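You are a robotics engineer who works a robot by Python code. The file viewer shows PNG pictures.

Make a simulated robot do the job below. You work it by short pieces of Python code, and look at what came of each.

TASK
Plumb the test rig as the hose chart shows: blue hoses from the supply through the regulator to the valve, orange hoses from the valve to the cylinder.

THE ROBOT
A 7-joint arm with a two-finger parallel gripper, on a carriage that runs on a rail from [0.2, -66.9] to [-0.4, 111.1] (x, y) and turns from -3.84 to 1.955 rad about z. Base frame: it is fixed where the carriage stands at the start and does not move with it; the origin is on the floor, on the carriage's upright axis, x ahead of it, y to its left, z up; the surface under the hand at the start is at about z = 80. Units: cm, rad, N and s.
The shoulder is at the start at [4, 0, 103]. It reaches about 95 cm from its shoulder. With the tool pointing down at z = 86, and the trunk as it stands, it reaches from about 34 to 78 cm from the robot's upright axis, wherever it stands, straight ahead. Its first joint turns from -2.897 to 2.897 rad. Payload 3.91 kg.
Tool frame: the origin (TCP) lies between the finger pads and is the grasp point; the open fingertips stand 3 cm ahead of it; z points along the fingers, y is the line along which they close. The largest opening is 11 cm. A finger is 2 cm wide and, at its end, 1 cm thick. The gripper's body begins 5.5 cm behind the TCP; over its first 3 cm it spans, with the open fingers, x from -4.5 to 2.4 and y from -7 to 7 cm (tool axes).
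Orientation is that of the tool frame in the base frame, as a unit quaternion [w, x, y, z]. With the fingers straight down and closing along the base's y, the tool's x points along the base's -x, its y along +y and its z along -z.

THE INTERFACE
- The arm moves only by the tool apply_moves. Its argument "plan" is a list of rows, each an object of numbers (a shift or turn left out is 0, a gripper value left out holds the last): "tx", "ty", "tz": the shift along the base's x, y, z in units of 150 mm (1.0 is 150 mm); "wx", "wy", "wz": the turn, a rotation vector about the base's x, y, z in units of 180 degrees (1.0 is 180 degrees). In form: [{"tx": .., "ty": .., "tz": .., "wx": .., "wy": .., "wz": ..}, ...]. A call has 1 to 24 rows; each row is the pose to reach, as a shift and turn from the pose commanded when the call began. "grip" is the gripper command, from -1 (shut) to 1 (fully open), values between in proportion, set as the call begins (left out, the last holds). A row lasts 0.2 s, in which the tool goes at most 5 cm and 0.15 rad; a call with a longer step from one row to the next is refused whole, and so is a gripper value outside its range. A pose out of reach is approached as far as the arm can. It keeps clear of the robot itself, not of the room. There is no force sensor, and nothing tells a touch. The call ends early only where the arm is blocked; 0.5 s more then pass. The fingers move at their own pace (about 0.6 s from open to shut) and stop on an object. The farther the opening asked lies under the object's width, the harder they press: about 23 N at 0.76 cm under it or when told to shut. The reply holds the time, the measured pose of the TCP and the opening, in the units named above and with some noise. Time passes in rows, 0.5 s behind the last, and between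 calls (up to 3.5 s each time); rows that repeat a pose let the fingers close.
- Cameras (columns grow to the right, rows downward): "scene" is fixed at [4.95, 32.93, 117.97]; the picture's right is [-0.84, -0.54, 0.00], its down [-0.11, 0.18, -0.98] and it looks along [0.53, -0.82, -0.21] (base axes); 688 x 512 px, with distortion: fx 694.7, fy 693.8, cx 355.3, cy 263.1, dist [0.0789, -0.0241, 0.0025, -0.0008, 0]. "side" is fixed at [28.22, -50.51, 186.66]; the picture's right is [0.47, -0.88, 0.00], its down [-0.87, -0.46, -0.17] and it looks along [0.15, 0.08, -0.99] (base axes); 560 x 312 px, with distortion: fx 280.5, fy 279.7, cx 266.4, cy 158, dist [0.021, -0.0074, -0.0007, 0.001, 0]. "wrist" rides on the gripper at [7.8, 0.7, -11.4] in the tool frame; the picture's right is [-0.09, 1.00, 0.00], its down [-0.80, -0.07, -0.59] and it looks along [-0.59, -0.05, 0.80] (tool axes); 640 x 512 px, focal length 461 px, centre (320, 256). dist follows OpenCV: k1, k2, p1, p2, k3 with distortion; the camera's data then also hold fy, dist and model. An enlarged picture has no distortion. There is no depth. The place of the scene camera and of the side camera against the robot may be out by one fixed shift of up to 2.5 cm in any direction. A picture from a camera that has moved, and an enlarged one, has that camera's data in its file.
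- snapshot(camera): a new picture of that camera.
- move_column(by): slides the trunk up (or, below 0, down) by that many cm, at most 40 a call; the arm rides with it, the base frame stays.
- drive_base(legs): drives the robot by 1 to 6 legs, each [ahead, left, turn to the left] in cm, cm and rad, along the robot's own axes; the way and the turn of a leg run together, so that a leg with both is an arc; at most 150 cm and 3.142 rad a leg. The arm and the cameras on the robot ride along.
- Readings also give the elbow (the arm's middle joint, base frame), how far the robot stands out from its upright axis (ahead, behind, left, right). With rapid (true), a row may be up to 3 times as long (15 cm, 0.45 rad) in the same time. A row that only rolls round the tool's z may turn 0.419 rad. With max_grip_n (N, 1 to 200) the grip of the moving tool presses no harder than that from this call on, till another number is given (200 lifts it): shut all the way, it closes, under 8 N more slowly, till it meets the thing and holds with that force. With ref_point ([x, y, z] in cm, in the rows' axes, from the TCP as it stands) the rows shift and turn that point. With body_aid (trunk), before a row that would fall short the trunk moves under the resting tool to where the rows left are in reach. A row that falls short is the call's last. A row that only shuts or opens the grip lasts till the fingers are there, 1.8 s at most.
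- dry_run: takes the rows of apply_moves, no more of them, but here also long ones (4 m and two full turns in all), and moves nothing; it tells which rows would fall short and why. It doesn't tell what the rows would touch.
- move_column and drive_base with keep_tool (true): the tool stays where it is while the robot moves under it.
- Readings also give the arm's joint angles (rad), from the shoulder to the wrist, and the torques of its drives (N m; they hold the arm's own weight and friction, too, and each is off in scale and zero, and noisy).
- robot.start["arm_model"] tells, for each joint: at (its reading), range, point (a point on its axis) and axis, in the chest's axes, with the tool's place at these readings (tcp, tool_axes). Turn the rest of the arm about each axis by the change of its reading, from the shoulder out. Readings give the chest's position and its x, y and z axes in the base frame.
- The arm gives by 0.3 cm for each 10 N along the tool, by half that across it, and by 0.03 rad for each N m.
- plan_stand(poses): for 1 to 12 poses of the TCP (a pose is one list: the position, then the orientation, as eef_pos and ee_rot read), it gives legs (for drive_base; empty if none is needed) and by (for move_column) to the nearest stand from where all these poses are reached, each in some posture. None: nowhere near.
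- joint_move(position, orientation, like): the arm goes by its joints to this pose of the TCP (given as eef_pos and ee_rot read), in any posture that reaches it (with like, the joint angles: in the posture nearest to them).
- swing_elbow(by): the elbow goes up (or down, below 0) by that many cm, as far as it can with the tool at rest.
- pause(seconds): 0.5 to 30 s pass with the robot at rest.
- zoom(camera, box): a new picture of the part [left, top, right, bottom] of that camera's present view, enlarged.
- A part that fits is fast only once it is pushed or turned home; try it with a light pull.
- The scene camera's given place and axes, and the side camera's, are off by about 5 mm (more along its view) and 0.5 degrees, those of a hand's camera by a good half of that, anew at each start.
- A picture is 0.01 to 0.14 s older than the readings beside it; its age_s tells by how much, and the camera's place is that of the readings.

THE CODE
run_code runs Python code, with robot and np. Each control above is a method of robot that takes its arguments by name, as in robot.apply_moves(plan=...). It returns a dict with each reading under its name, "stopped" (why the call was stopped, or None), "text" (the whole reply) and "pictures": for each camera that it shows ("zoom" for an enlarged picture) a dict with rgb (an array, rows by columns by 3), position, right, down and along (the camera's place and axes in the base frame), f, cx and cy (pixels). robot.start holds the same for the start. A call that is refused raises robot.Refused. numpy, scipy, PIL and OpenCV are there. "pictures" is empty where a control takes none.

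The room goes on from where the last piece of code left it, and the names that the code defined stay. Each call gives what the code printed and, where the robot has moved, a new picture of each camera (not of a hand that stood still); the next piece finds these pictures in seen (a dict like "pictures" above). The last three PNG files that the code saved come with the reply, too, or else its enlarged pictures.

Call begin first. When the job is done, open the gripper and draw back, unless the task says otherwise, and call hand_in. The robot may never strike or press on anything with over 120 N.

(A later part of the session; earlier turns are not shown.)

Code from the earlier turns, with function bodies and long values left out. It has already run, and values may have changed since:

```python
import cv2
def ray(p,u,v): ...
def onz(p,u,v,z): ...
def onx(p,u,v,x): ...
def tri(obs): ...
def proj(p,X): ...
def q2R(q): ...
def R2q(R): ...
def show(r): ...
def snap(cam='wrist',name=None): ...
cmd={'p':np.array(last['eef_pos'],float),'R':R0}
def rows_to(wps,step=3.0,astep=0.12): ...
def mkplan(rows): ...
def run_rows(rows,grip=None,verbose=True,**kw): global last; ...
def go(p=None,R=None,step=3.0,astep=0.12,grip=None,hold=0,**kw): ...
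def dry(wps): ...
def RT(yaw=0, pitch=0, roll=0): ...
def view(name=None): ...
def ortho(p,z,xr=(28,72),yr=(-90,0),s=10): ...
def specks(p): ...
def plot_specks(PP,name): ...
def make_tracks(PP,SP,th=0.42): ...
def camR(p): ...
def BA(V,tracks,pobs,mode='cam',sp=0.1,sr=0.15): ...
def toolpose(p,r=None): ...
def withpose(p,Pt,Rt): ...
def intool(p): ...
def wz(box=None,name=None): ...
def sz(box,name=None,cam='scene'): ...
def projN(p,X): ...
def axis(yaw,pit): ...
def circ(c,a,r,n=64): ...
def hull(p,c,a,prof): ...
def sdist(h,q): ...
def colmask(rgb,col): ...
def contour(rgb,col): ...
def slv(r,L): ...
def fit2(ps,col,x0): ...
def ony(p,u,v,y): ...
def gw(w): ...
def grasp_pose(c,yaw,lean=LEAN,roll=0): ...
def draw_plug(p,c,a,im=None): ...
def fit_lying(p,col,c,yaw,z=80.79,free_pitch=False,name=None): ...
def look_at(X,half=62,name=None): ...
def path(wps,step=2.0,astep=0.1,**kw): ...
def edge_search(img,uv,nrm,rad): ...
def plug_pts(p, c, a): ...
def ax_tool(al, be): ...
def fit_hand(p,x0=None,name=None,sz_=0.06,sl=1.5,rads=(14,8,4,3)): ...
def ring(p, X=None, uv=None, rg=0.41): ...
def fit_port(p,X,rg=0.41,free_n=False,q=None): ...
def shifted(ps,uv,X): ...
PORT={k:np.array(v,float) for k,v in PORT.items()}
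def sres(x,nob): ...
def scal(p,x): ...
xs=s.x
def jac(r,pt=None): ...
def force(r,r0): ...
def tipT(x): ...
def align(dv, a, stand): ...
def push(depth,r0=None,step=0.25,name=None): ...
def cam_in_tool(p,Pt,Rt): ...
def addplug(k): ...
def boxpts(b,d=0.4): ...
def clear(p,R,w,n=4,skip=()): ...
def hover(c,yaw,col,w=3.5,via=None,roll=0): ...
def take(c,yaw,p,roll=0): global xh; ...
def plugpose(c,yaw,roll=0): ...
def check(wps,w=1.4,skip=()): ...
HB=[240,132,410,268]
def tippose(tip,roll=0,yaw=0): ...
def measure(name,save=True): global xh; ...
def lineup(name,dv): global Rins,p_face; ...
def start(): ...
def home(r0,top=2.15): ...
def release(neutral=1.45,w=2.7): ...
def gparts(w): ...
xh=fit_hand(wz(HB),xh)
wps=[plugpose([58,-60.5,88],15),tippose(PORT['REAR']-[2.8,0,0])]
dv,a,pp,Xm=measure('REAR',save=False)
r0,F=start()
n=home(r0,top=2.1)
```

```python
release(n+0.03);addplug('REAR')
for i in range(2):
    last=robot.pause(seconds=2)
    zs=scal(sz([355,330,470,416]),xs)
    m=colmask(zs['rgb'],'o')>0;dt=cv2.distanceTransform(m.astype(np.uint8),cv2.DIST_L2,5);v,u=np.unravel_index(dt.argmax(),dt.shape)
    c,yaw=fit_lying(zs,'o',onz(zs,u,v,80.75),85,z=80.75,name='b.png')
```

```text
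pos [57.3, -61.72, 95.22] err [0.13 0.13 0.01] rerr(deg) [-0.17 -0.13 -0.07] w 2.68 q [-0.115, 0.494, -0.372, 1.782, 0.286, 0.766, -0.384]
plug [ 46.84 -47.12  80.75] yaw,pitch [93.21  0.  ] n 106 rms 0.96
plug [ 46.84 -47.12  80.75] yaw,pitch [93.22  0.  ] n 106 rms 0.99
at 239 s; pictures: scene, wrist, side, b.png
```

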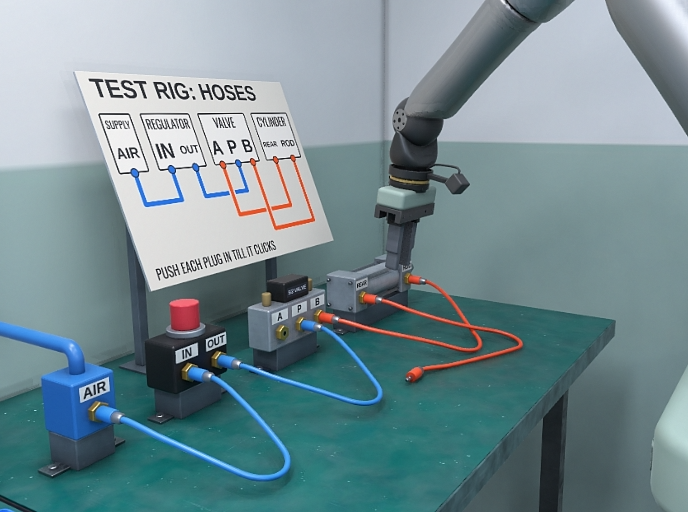

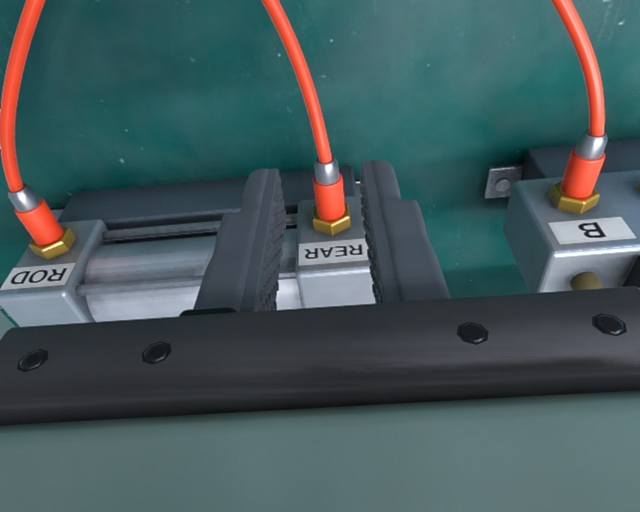

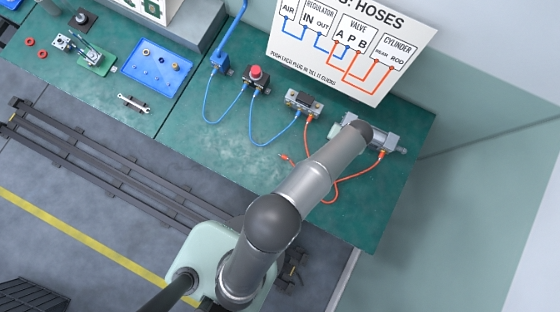

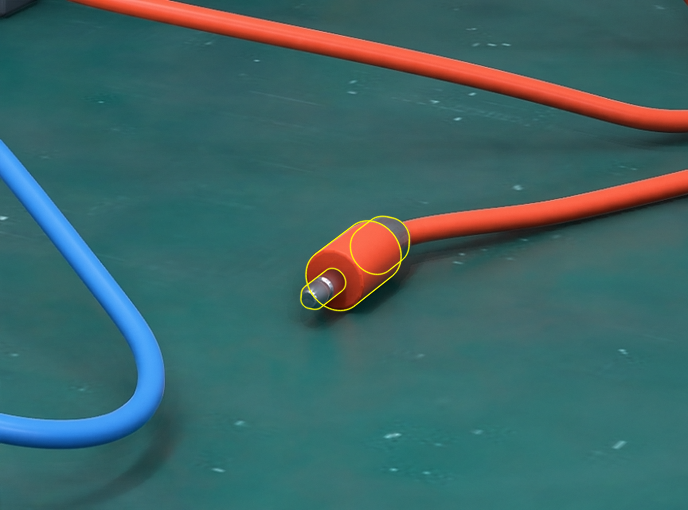

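```python
c,yaw,p=hover(c,yaw,'o',w=3.2,via=[(np.array([52,-55,95.5]),RT(35,10))])
```

```text
9 [(9.1, 'fL', 'table'), (9.1, 'fR', 'table'), (11.15, 'fR', 'plugB')]
6 [(6.1, 'fL', 'table'), (6.1, 'fR', 'table'), (10.46, 'fR', 'plugB')]
4 [(4.1, 'fL', 'table'), (4.1, 'fR', 'table'), (9.52, 'body', 'plugB')]
2.5 [(2.6, 'fL', 'table'), (2.6, 'fR', 'table'), (8.76, 'body', 'plugB')]
0 [(0.1, 'fL', 'table'), (0.1, 'fR', 'table'), (7.95, 'body', 'plugB')]
pos [46.89, -47.72, 92.17] err [0.01 0.02 0.02] rerr(deg) [ 0.07 -0.28  0.01] w 3.16 q [0.024, 0.354, 0.07, 2.087, 0.23, 0.71, -1.766]
pos [46.99, -47.67, 85.63] err [ 0.11  0.07 -0.02] rerr(deg) [-0.01 -0.35 -0.16] w 3.16 q [0.044, 0.494, 0.094, 2.11, 0.25, 0.552, -1.805]
plug [ 46.86 -47.02  80.75] yaw,pitch [92.33 -0.01] n 282 rms 1.19
at 244 s; pictures: scene, wrist, side, a.png
```

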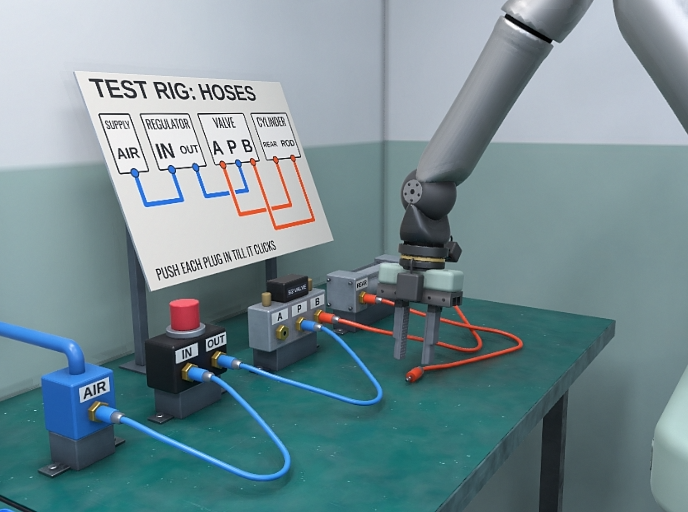

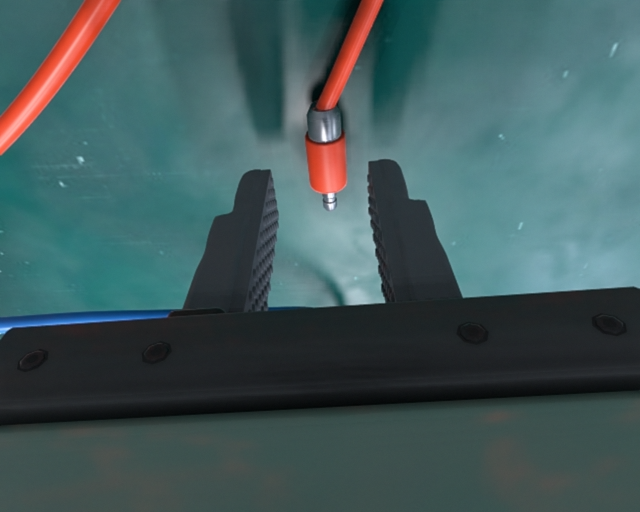

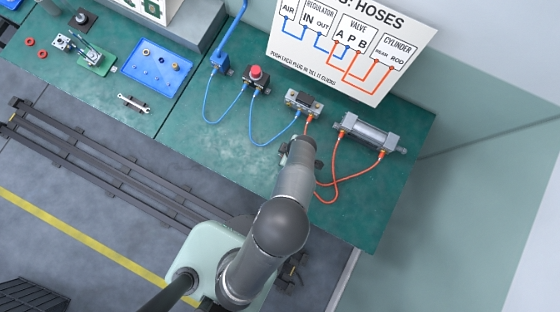

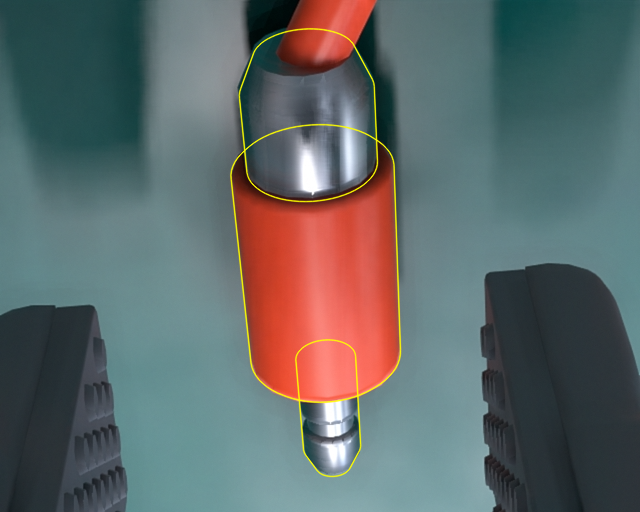

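```python
r=take(c,yaw,p)
assert 1.15<r['width']<1.5
wps=[(cmd['p']+[0,0,4],cmd['R']),plugpose([47.5,-46.5,90],85),plugpose([51,-43,91],60),plugpose([56,-39.5,90.5],25),plugpose([58,-39.2,88.5],3)]
check(wps);path(wps)
xh=fit_hand(wz(HB),xh,name='a.png')
sz([250,260,550,430],'b.png');
```

```text
shift [-0.21 -0.05 -2.49]
pos [46.74, -47.64, 83.17] err [0.08 0.16 0.01] rerr(deg) [-0.02 -0.29  0.01] w 3.16 q [0.052, 0.545, 0.105, 2.126, 0.262, 0.485, -1.808]
pos [46.8, -47.69, 83.28] err [0.14 0.11 0.12] rerr(deg) [ 0.07 -0.36  0.  ] w 1.36 q [0.051, 0.545, 0.105, 2.124, 0.26, 0.487, -1.808]
in hand c [-0.09  0.    2.46] lean,side [11.43  0.03] tip [-2.54  0.01  2.96] med px 0.5
min clearance [(2.77, 'fL', 'table'), (3.23, 'fR', 'plugP'), (3.65, 'fR', 'plugP')]
pos [57.44, -39.13, 91.03] err [0.07 0.1  0.13] rerr(deg) [-0.28  0.12  0.2 ] w 1.36 q [-0.555, 0.579, -0.38, 1.787, 0.276, 0.656, -0.014]
in hand c [-0.05  0.    2.44] lean,side [9.36 0.4 ] tip [-2.52  0.02  2.85] med px 0.5
at 251 s; pictures: scene, wrist, side, a.png, b.png
```

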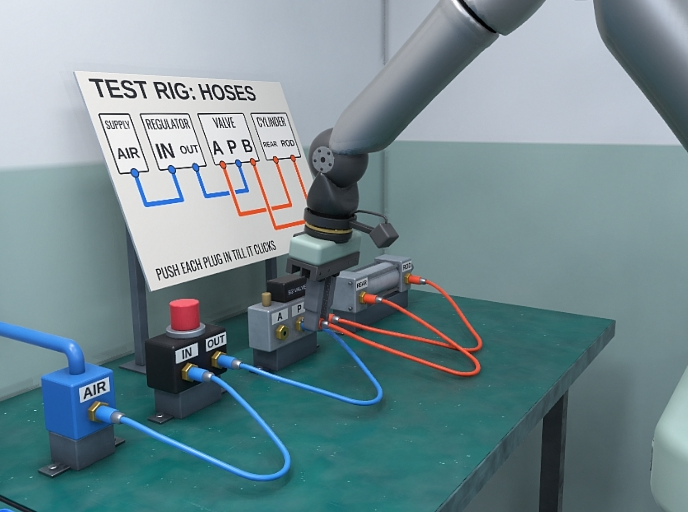

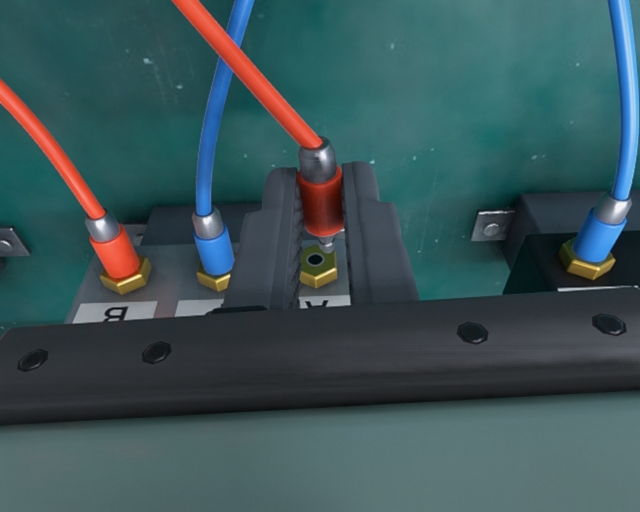

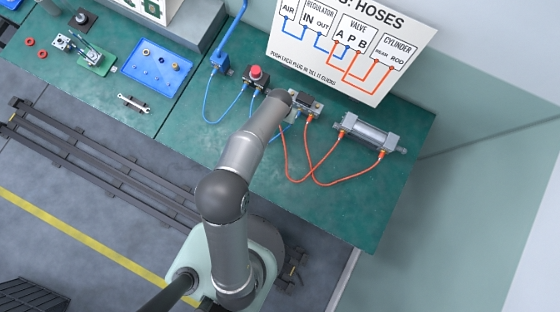

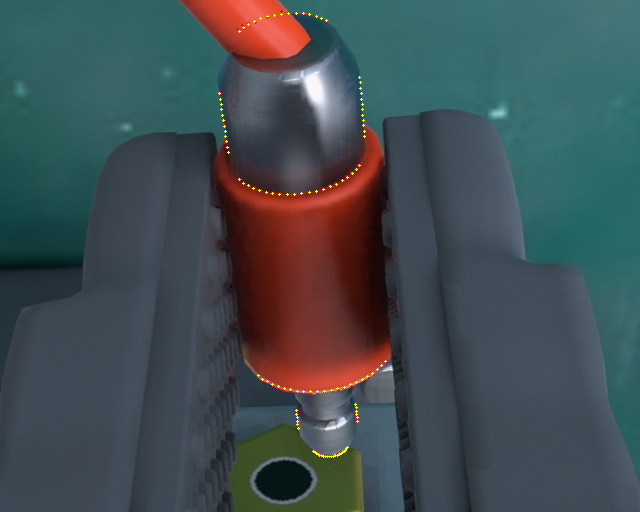

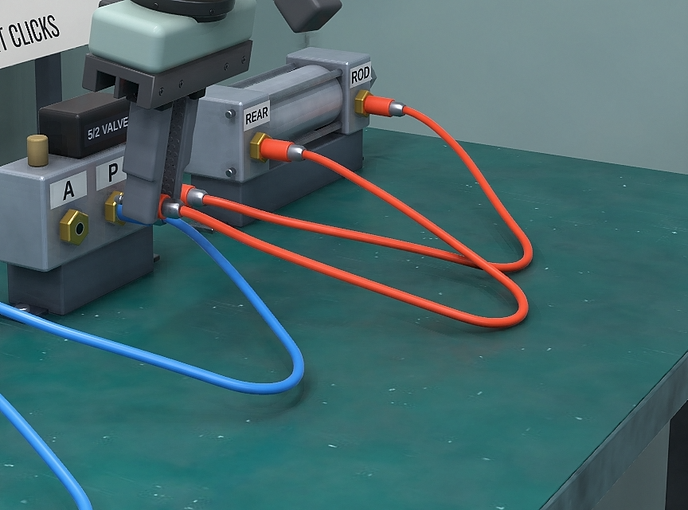

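```python
PORT['A']=np.array([63.87,-39.72,86.])
print(clear(*tippose(PORT['A']+[1.45,0,0]),2.6,skip=['hexA']))
go(*tippose(PORT['A']-[2.4,0.1,0]),step=1)
xh=fit_hand(wz(HB),xh)
go(*tippose(PORT['A']-[1.35,0.15,0]),step=0.7,hold=1)
dv,a,pp,Xm=measure('A')
```

```text
[(0.71, 'fL', 'valve'), (0.71, 'fR', 'valve'), (1.06, 'fR', 'hexP'), (1.31, 'fR', 'plugP')]
pos [58.76, -39.85, 88.57] err [ 0.24 -0.01  0.17] rerr(deg) [ 0.11 -0.04  0.01] w 1.36 q [-0.524, 0.642, -0.368, 1.761, 0.309, 0.632, 0.002]
in hand c [-0.04  0.01  2.44] lean,side [9.3  0.41] tip [-2.51  0.02  2.84] med px 0.5
pos [59.69, -39.76, 88.49] err [0.11 0.13 0.09] rerr(deg) [0.1  0.01 0.12] w 1.36 q [-0.513, 0.663, -0.365, 1.719, 0.309, 0.653, 0.002]
in hand c [-0.04  0.01  2.44] lean,side [9.29 0.41] tip [-2.51  0.03  2.84] med px 0.5
port size [ 63.85 -39.59  86.01] onz [ 63.86 -39.59  86.  ] onx [ 63.87 -39.59  85.99] e 0.0055
tip [ 62.67 -39.69  86.09] port-tip [ 1.19  0.11 -0.08] axis yaw,pitch [0.47 0.01]
face by cmd [ 60.77 -39.79  88.32] by world [ 60.93 -39.75  88.4 ]
at 253 s; pictures: scene, wrist, side, a.png, b.png
```

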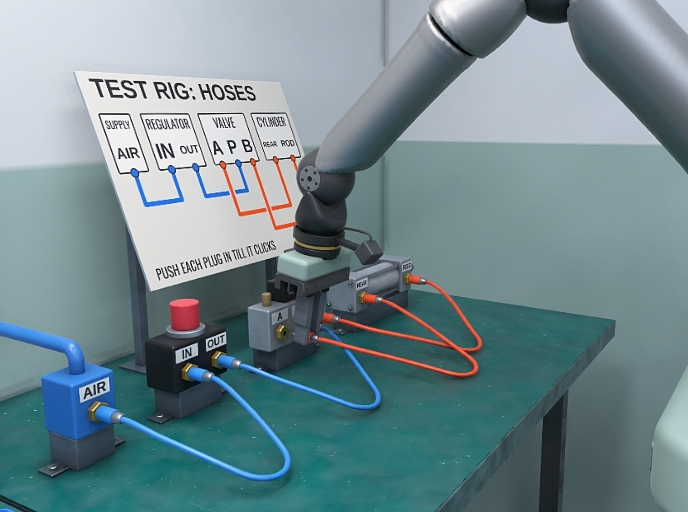

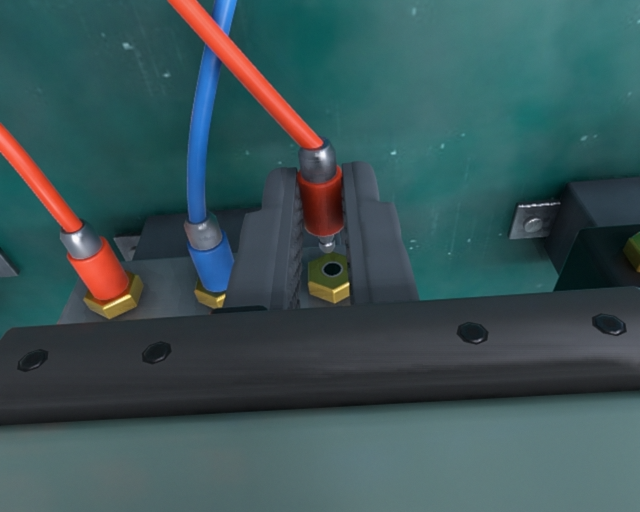

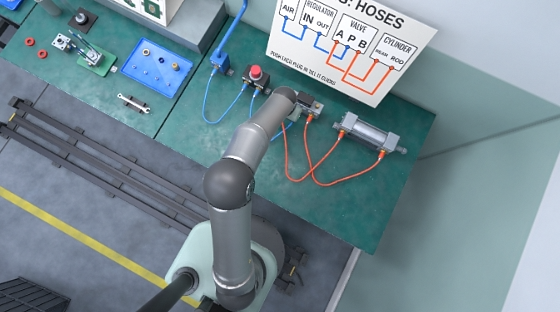

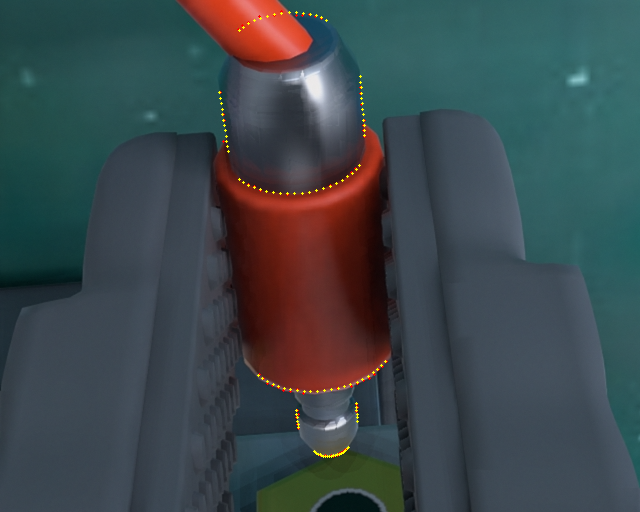

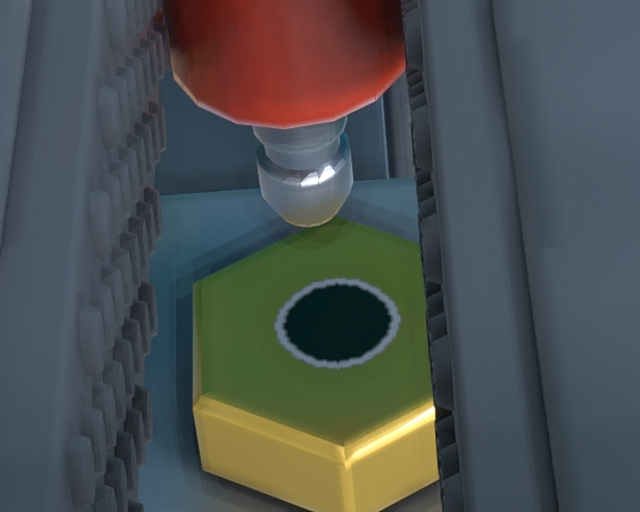

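```python
lineup('A',dv)
r0,F=start()
```

```text
in hand c [-0.04  0.01  2.44] lean,side [9.29 0.38] tip [-2.51  0.02  2.84] med px 0.5
port size [ 63.9  -39.66  85.95] onz [ 63.85 -39.66  86.  ] onx [ 63.87 -39.66  85.98] e 0.0055
tip [ 62.79 -39.72  85.92] port-tip [1.1  0.06 0.05] axis yaw,pitch [0.44 0.08]
face by cmd [ 60.77 -39.73  88.37] by world [ 60.93 -39.74  88.4 ]
in hand c [-0.04  0.01  2.44] lean,side [9.3  0.36] tip [-2.51  0.02  2.85] med px 0.5
port size [ 63.86 -39.63  85.98] onz [ 63.84 -39.63  86.  ] onx [ 63.87 -39.63  85.97] e 0.0055
tip [ 62.95 -39.71  85.98] port-tip [0.91 0.07 0.  ] axis yaw,pitch [0.39 0.11]
face by cmd [ 60.73 -39.69  88.34] by world [ 60.93 -39.74  88.4 ]
faces [[ 60.77 -39.79  88.32]
 [ 60.77 -39.73  88.37]
 [ 60.73 -39.69  88.34]] -> [ 60.75 -39.72  88.34]
depth cmd -0.3 meas [-0.04  0.    0.02] F None w 1.36 [0.55, -20.51, -2.17, -6.93, 0.07, -0.16, -0.08]
depth cmd 0.15 meas [0.14 0.14 0.14] F [-0.15 -0.52 -0.11] w 1.36 [0.79, -20.5, -2.44, -6.47, 0.04, -0.23, -0.06]
depth cmd 0.55 meas [0.53 0.19 0.17] F [ 3.43  0.32 -2.2 ] w 1.36 [1.04, -19.74, -2.04, -7.91, 0.05, -0.77, -0.01]
at 256 s; pictures: scene, wrist, side, a.png, b.png
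```

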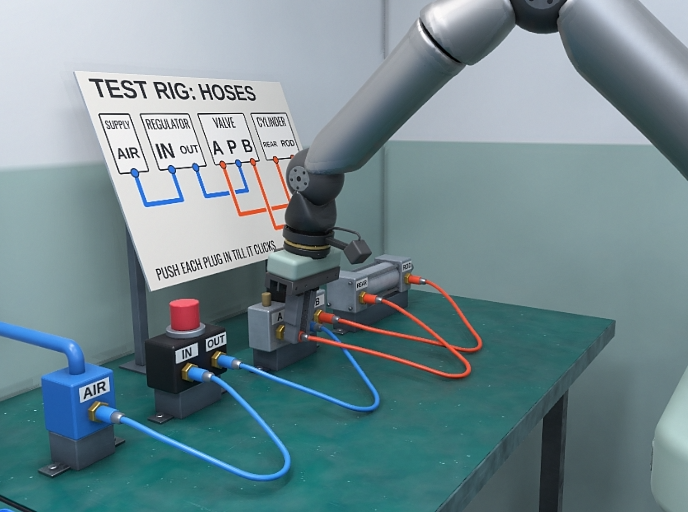

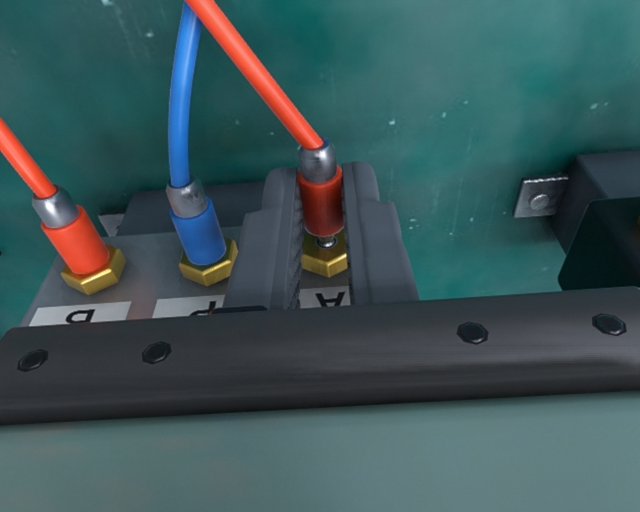

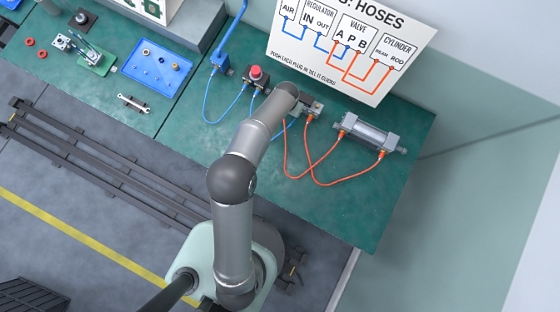

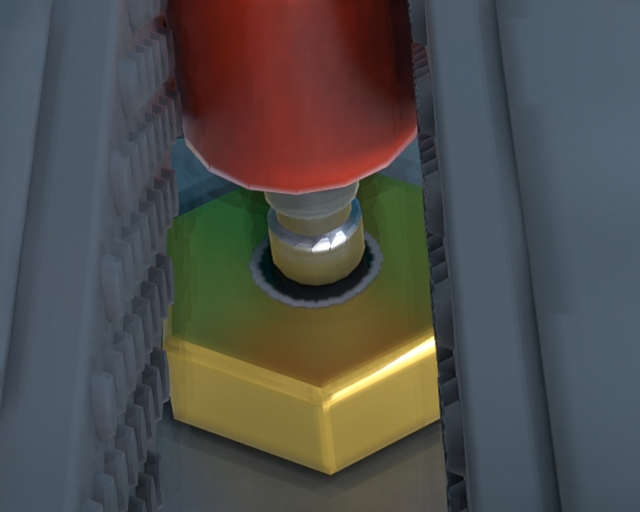

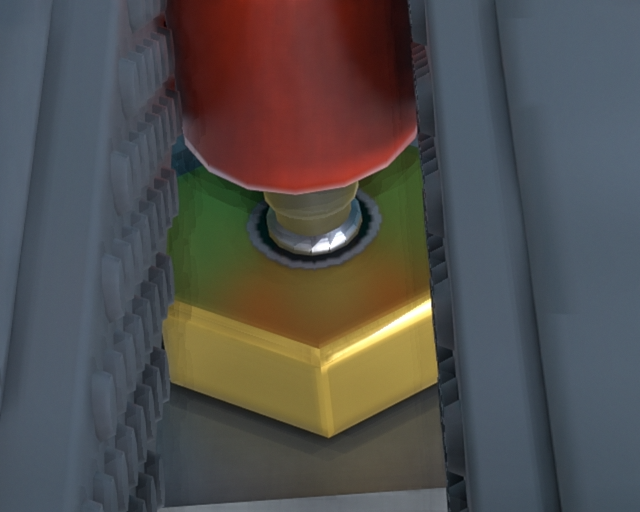

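```python
n=home(r0,top=2.1)
```

```text
depth cmd 1.0 meas [0.99 0.08 0.2 ] F [ 5.12  1.02 -1.18] w 1.36 [0.59, -20.83, -2.13, -8.54, 0.1, -1.41, -0.05]
depth cmd 1.4 meas [1.15 0.17 0.19] F [10.24  1.06 -0.85] w 1.36 [1.18, -21.52, -3.12, -11.26, 0.12, -2.37, -0.07]
depth cmd 1.75 meas [1.4  0.21 0.13] F [ 9.91  0.71 -0.61] w 1.36 [1.47, -21.64, -3.17, -11.04, 0.12, -2.33, -0.09]
depth cmd 2.1 meas [1.58 0.03 0.07] F [14.63  0.39 -1.95] w 1.36 [2.29, -21.64, -3.83, -12.28, 0.04, -3.43, -0.04]
depth cmd 1.5 meas [1.56 0.03 0.04] F [ 3.23 -0.06 -1.4 ] w 1.36 [0.99, -20.19, -2.48, -7.78, -0.01, -0.85, 0.0]
neutral 1.384706369736389
depth cmd 1.02 meas [1.35 0.04 0.18] F [-8.31 -0.44  1.93] w 1.36 [-0.3, -20.22, -1.41, -4.33, -0.02, 1.74, -0.02]
at 261 s; pictures: scene, wrist, side, a.png, b.png
```

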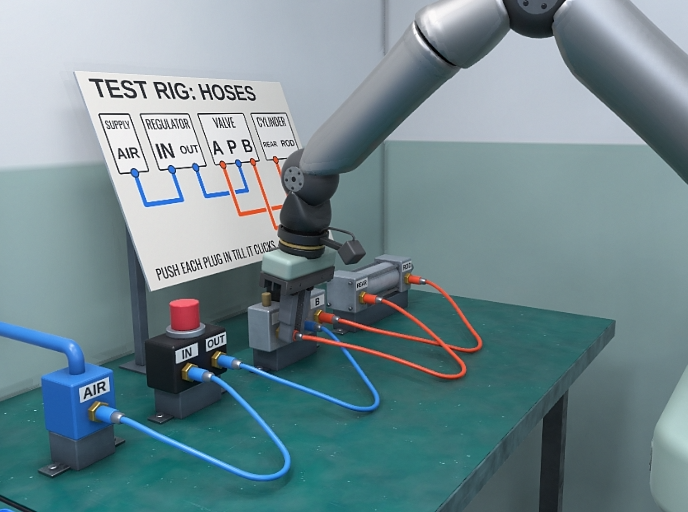

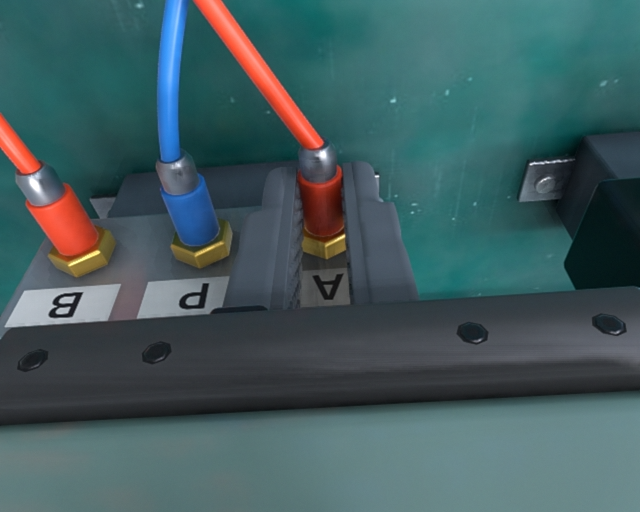

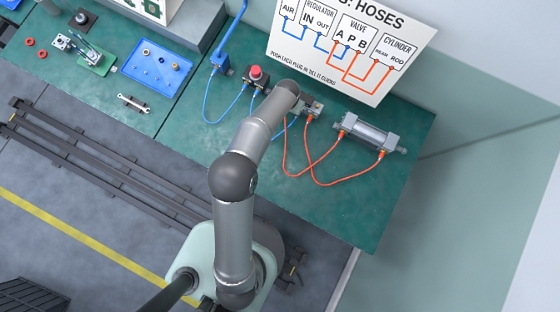

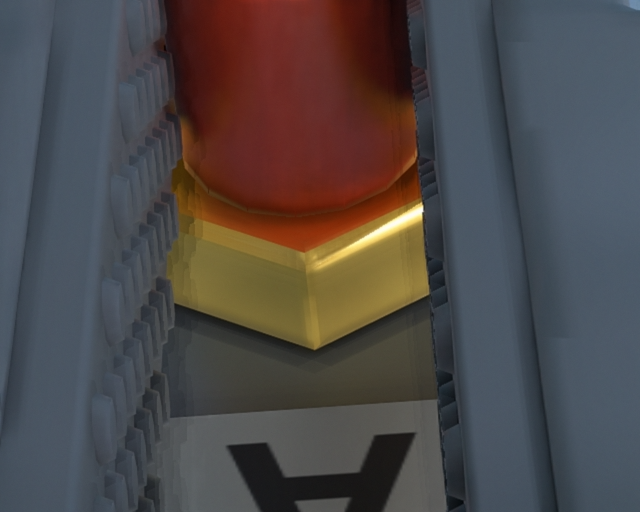

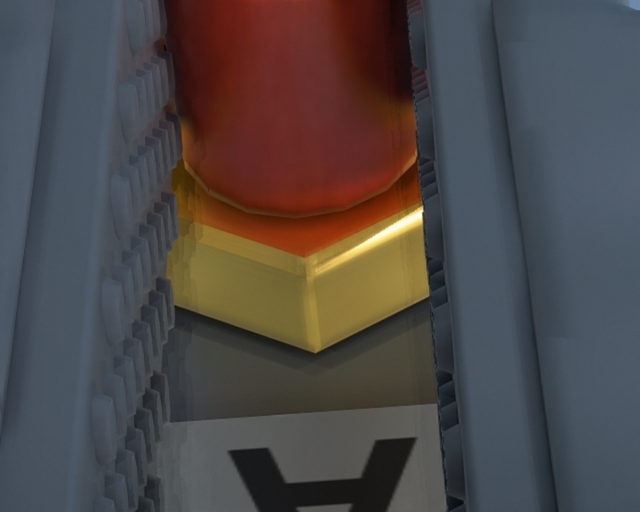

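```python
release(n+0.05);addplug('A')
go([48,-44,104],RT(0,8),step=3)
go([40,-50,114],RT(0,5),step=3,grip=1)
last=robot.pause(seconds=6)
sz([40,290,260,455],'a.png');sz([240,240,500,420],'b.png');sz([70,60,350,300],'c.png');
```

```text
pos [57.34, -39.48, 95.41] err [0.15 0.24 0.16] rerr(deg) [-0.11 -0.22 -0.01] w 2.69 q [-0.574, 0.513, -0.41, 1.758, 0.232, 0.757, 0.07]
pos [48.03, -43.89, 104.02] err [0.03 0.11 0.02] rerr(deg) [-0.11 -0.02 -0.01] w 2.69 q [-0.649, 0.161, -0.476, 1.977, 0.059, 0.883, 0.145]
pos [40.1, -49.9, 113.91] err [ 0.1   0.1  -0.09] rerr(deg) [-0.24 -0.16  0.22] w 10.98 q [-0.625, -0.155, -0.478, 1.998, -0.094, 1.192, 0.178]
at 273 s; pictures: scene, wrist, side, a.png, b.png, c.png
```

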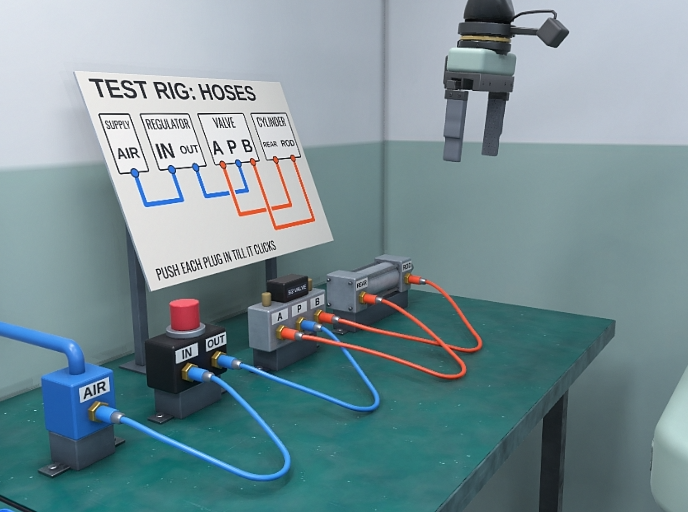

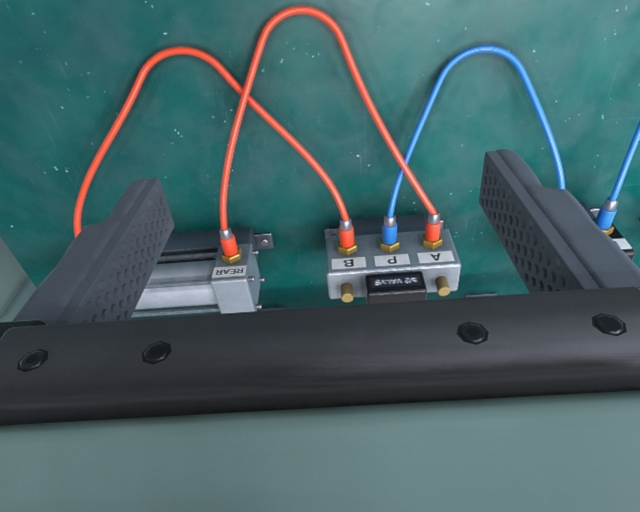

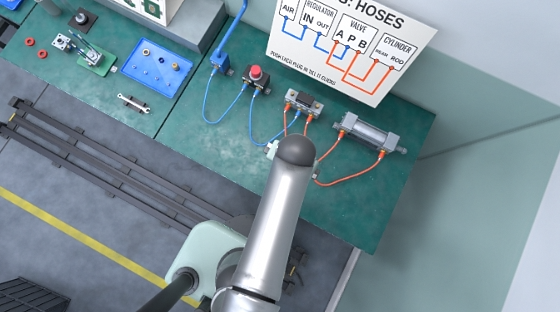

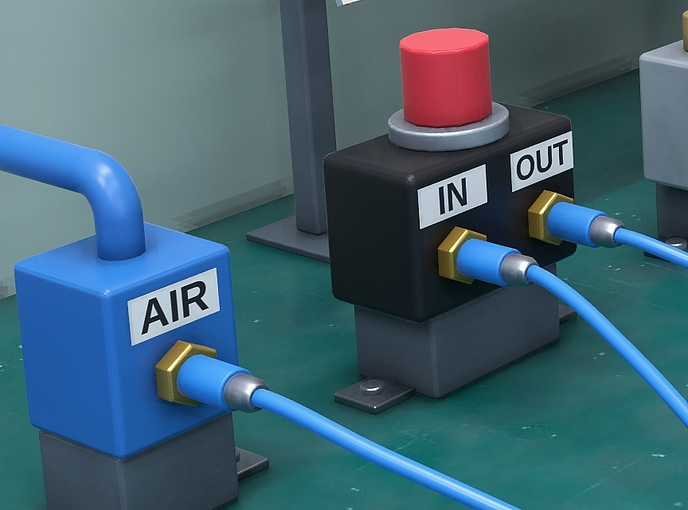

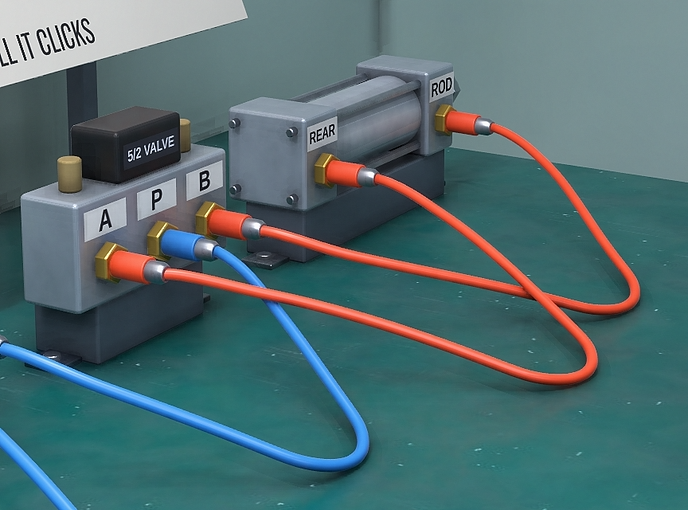

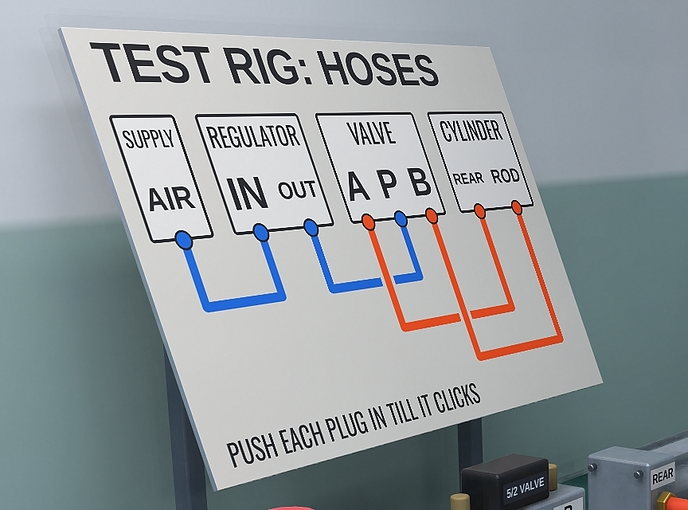

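Request:
hand_in()

```text
Handed in.
```

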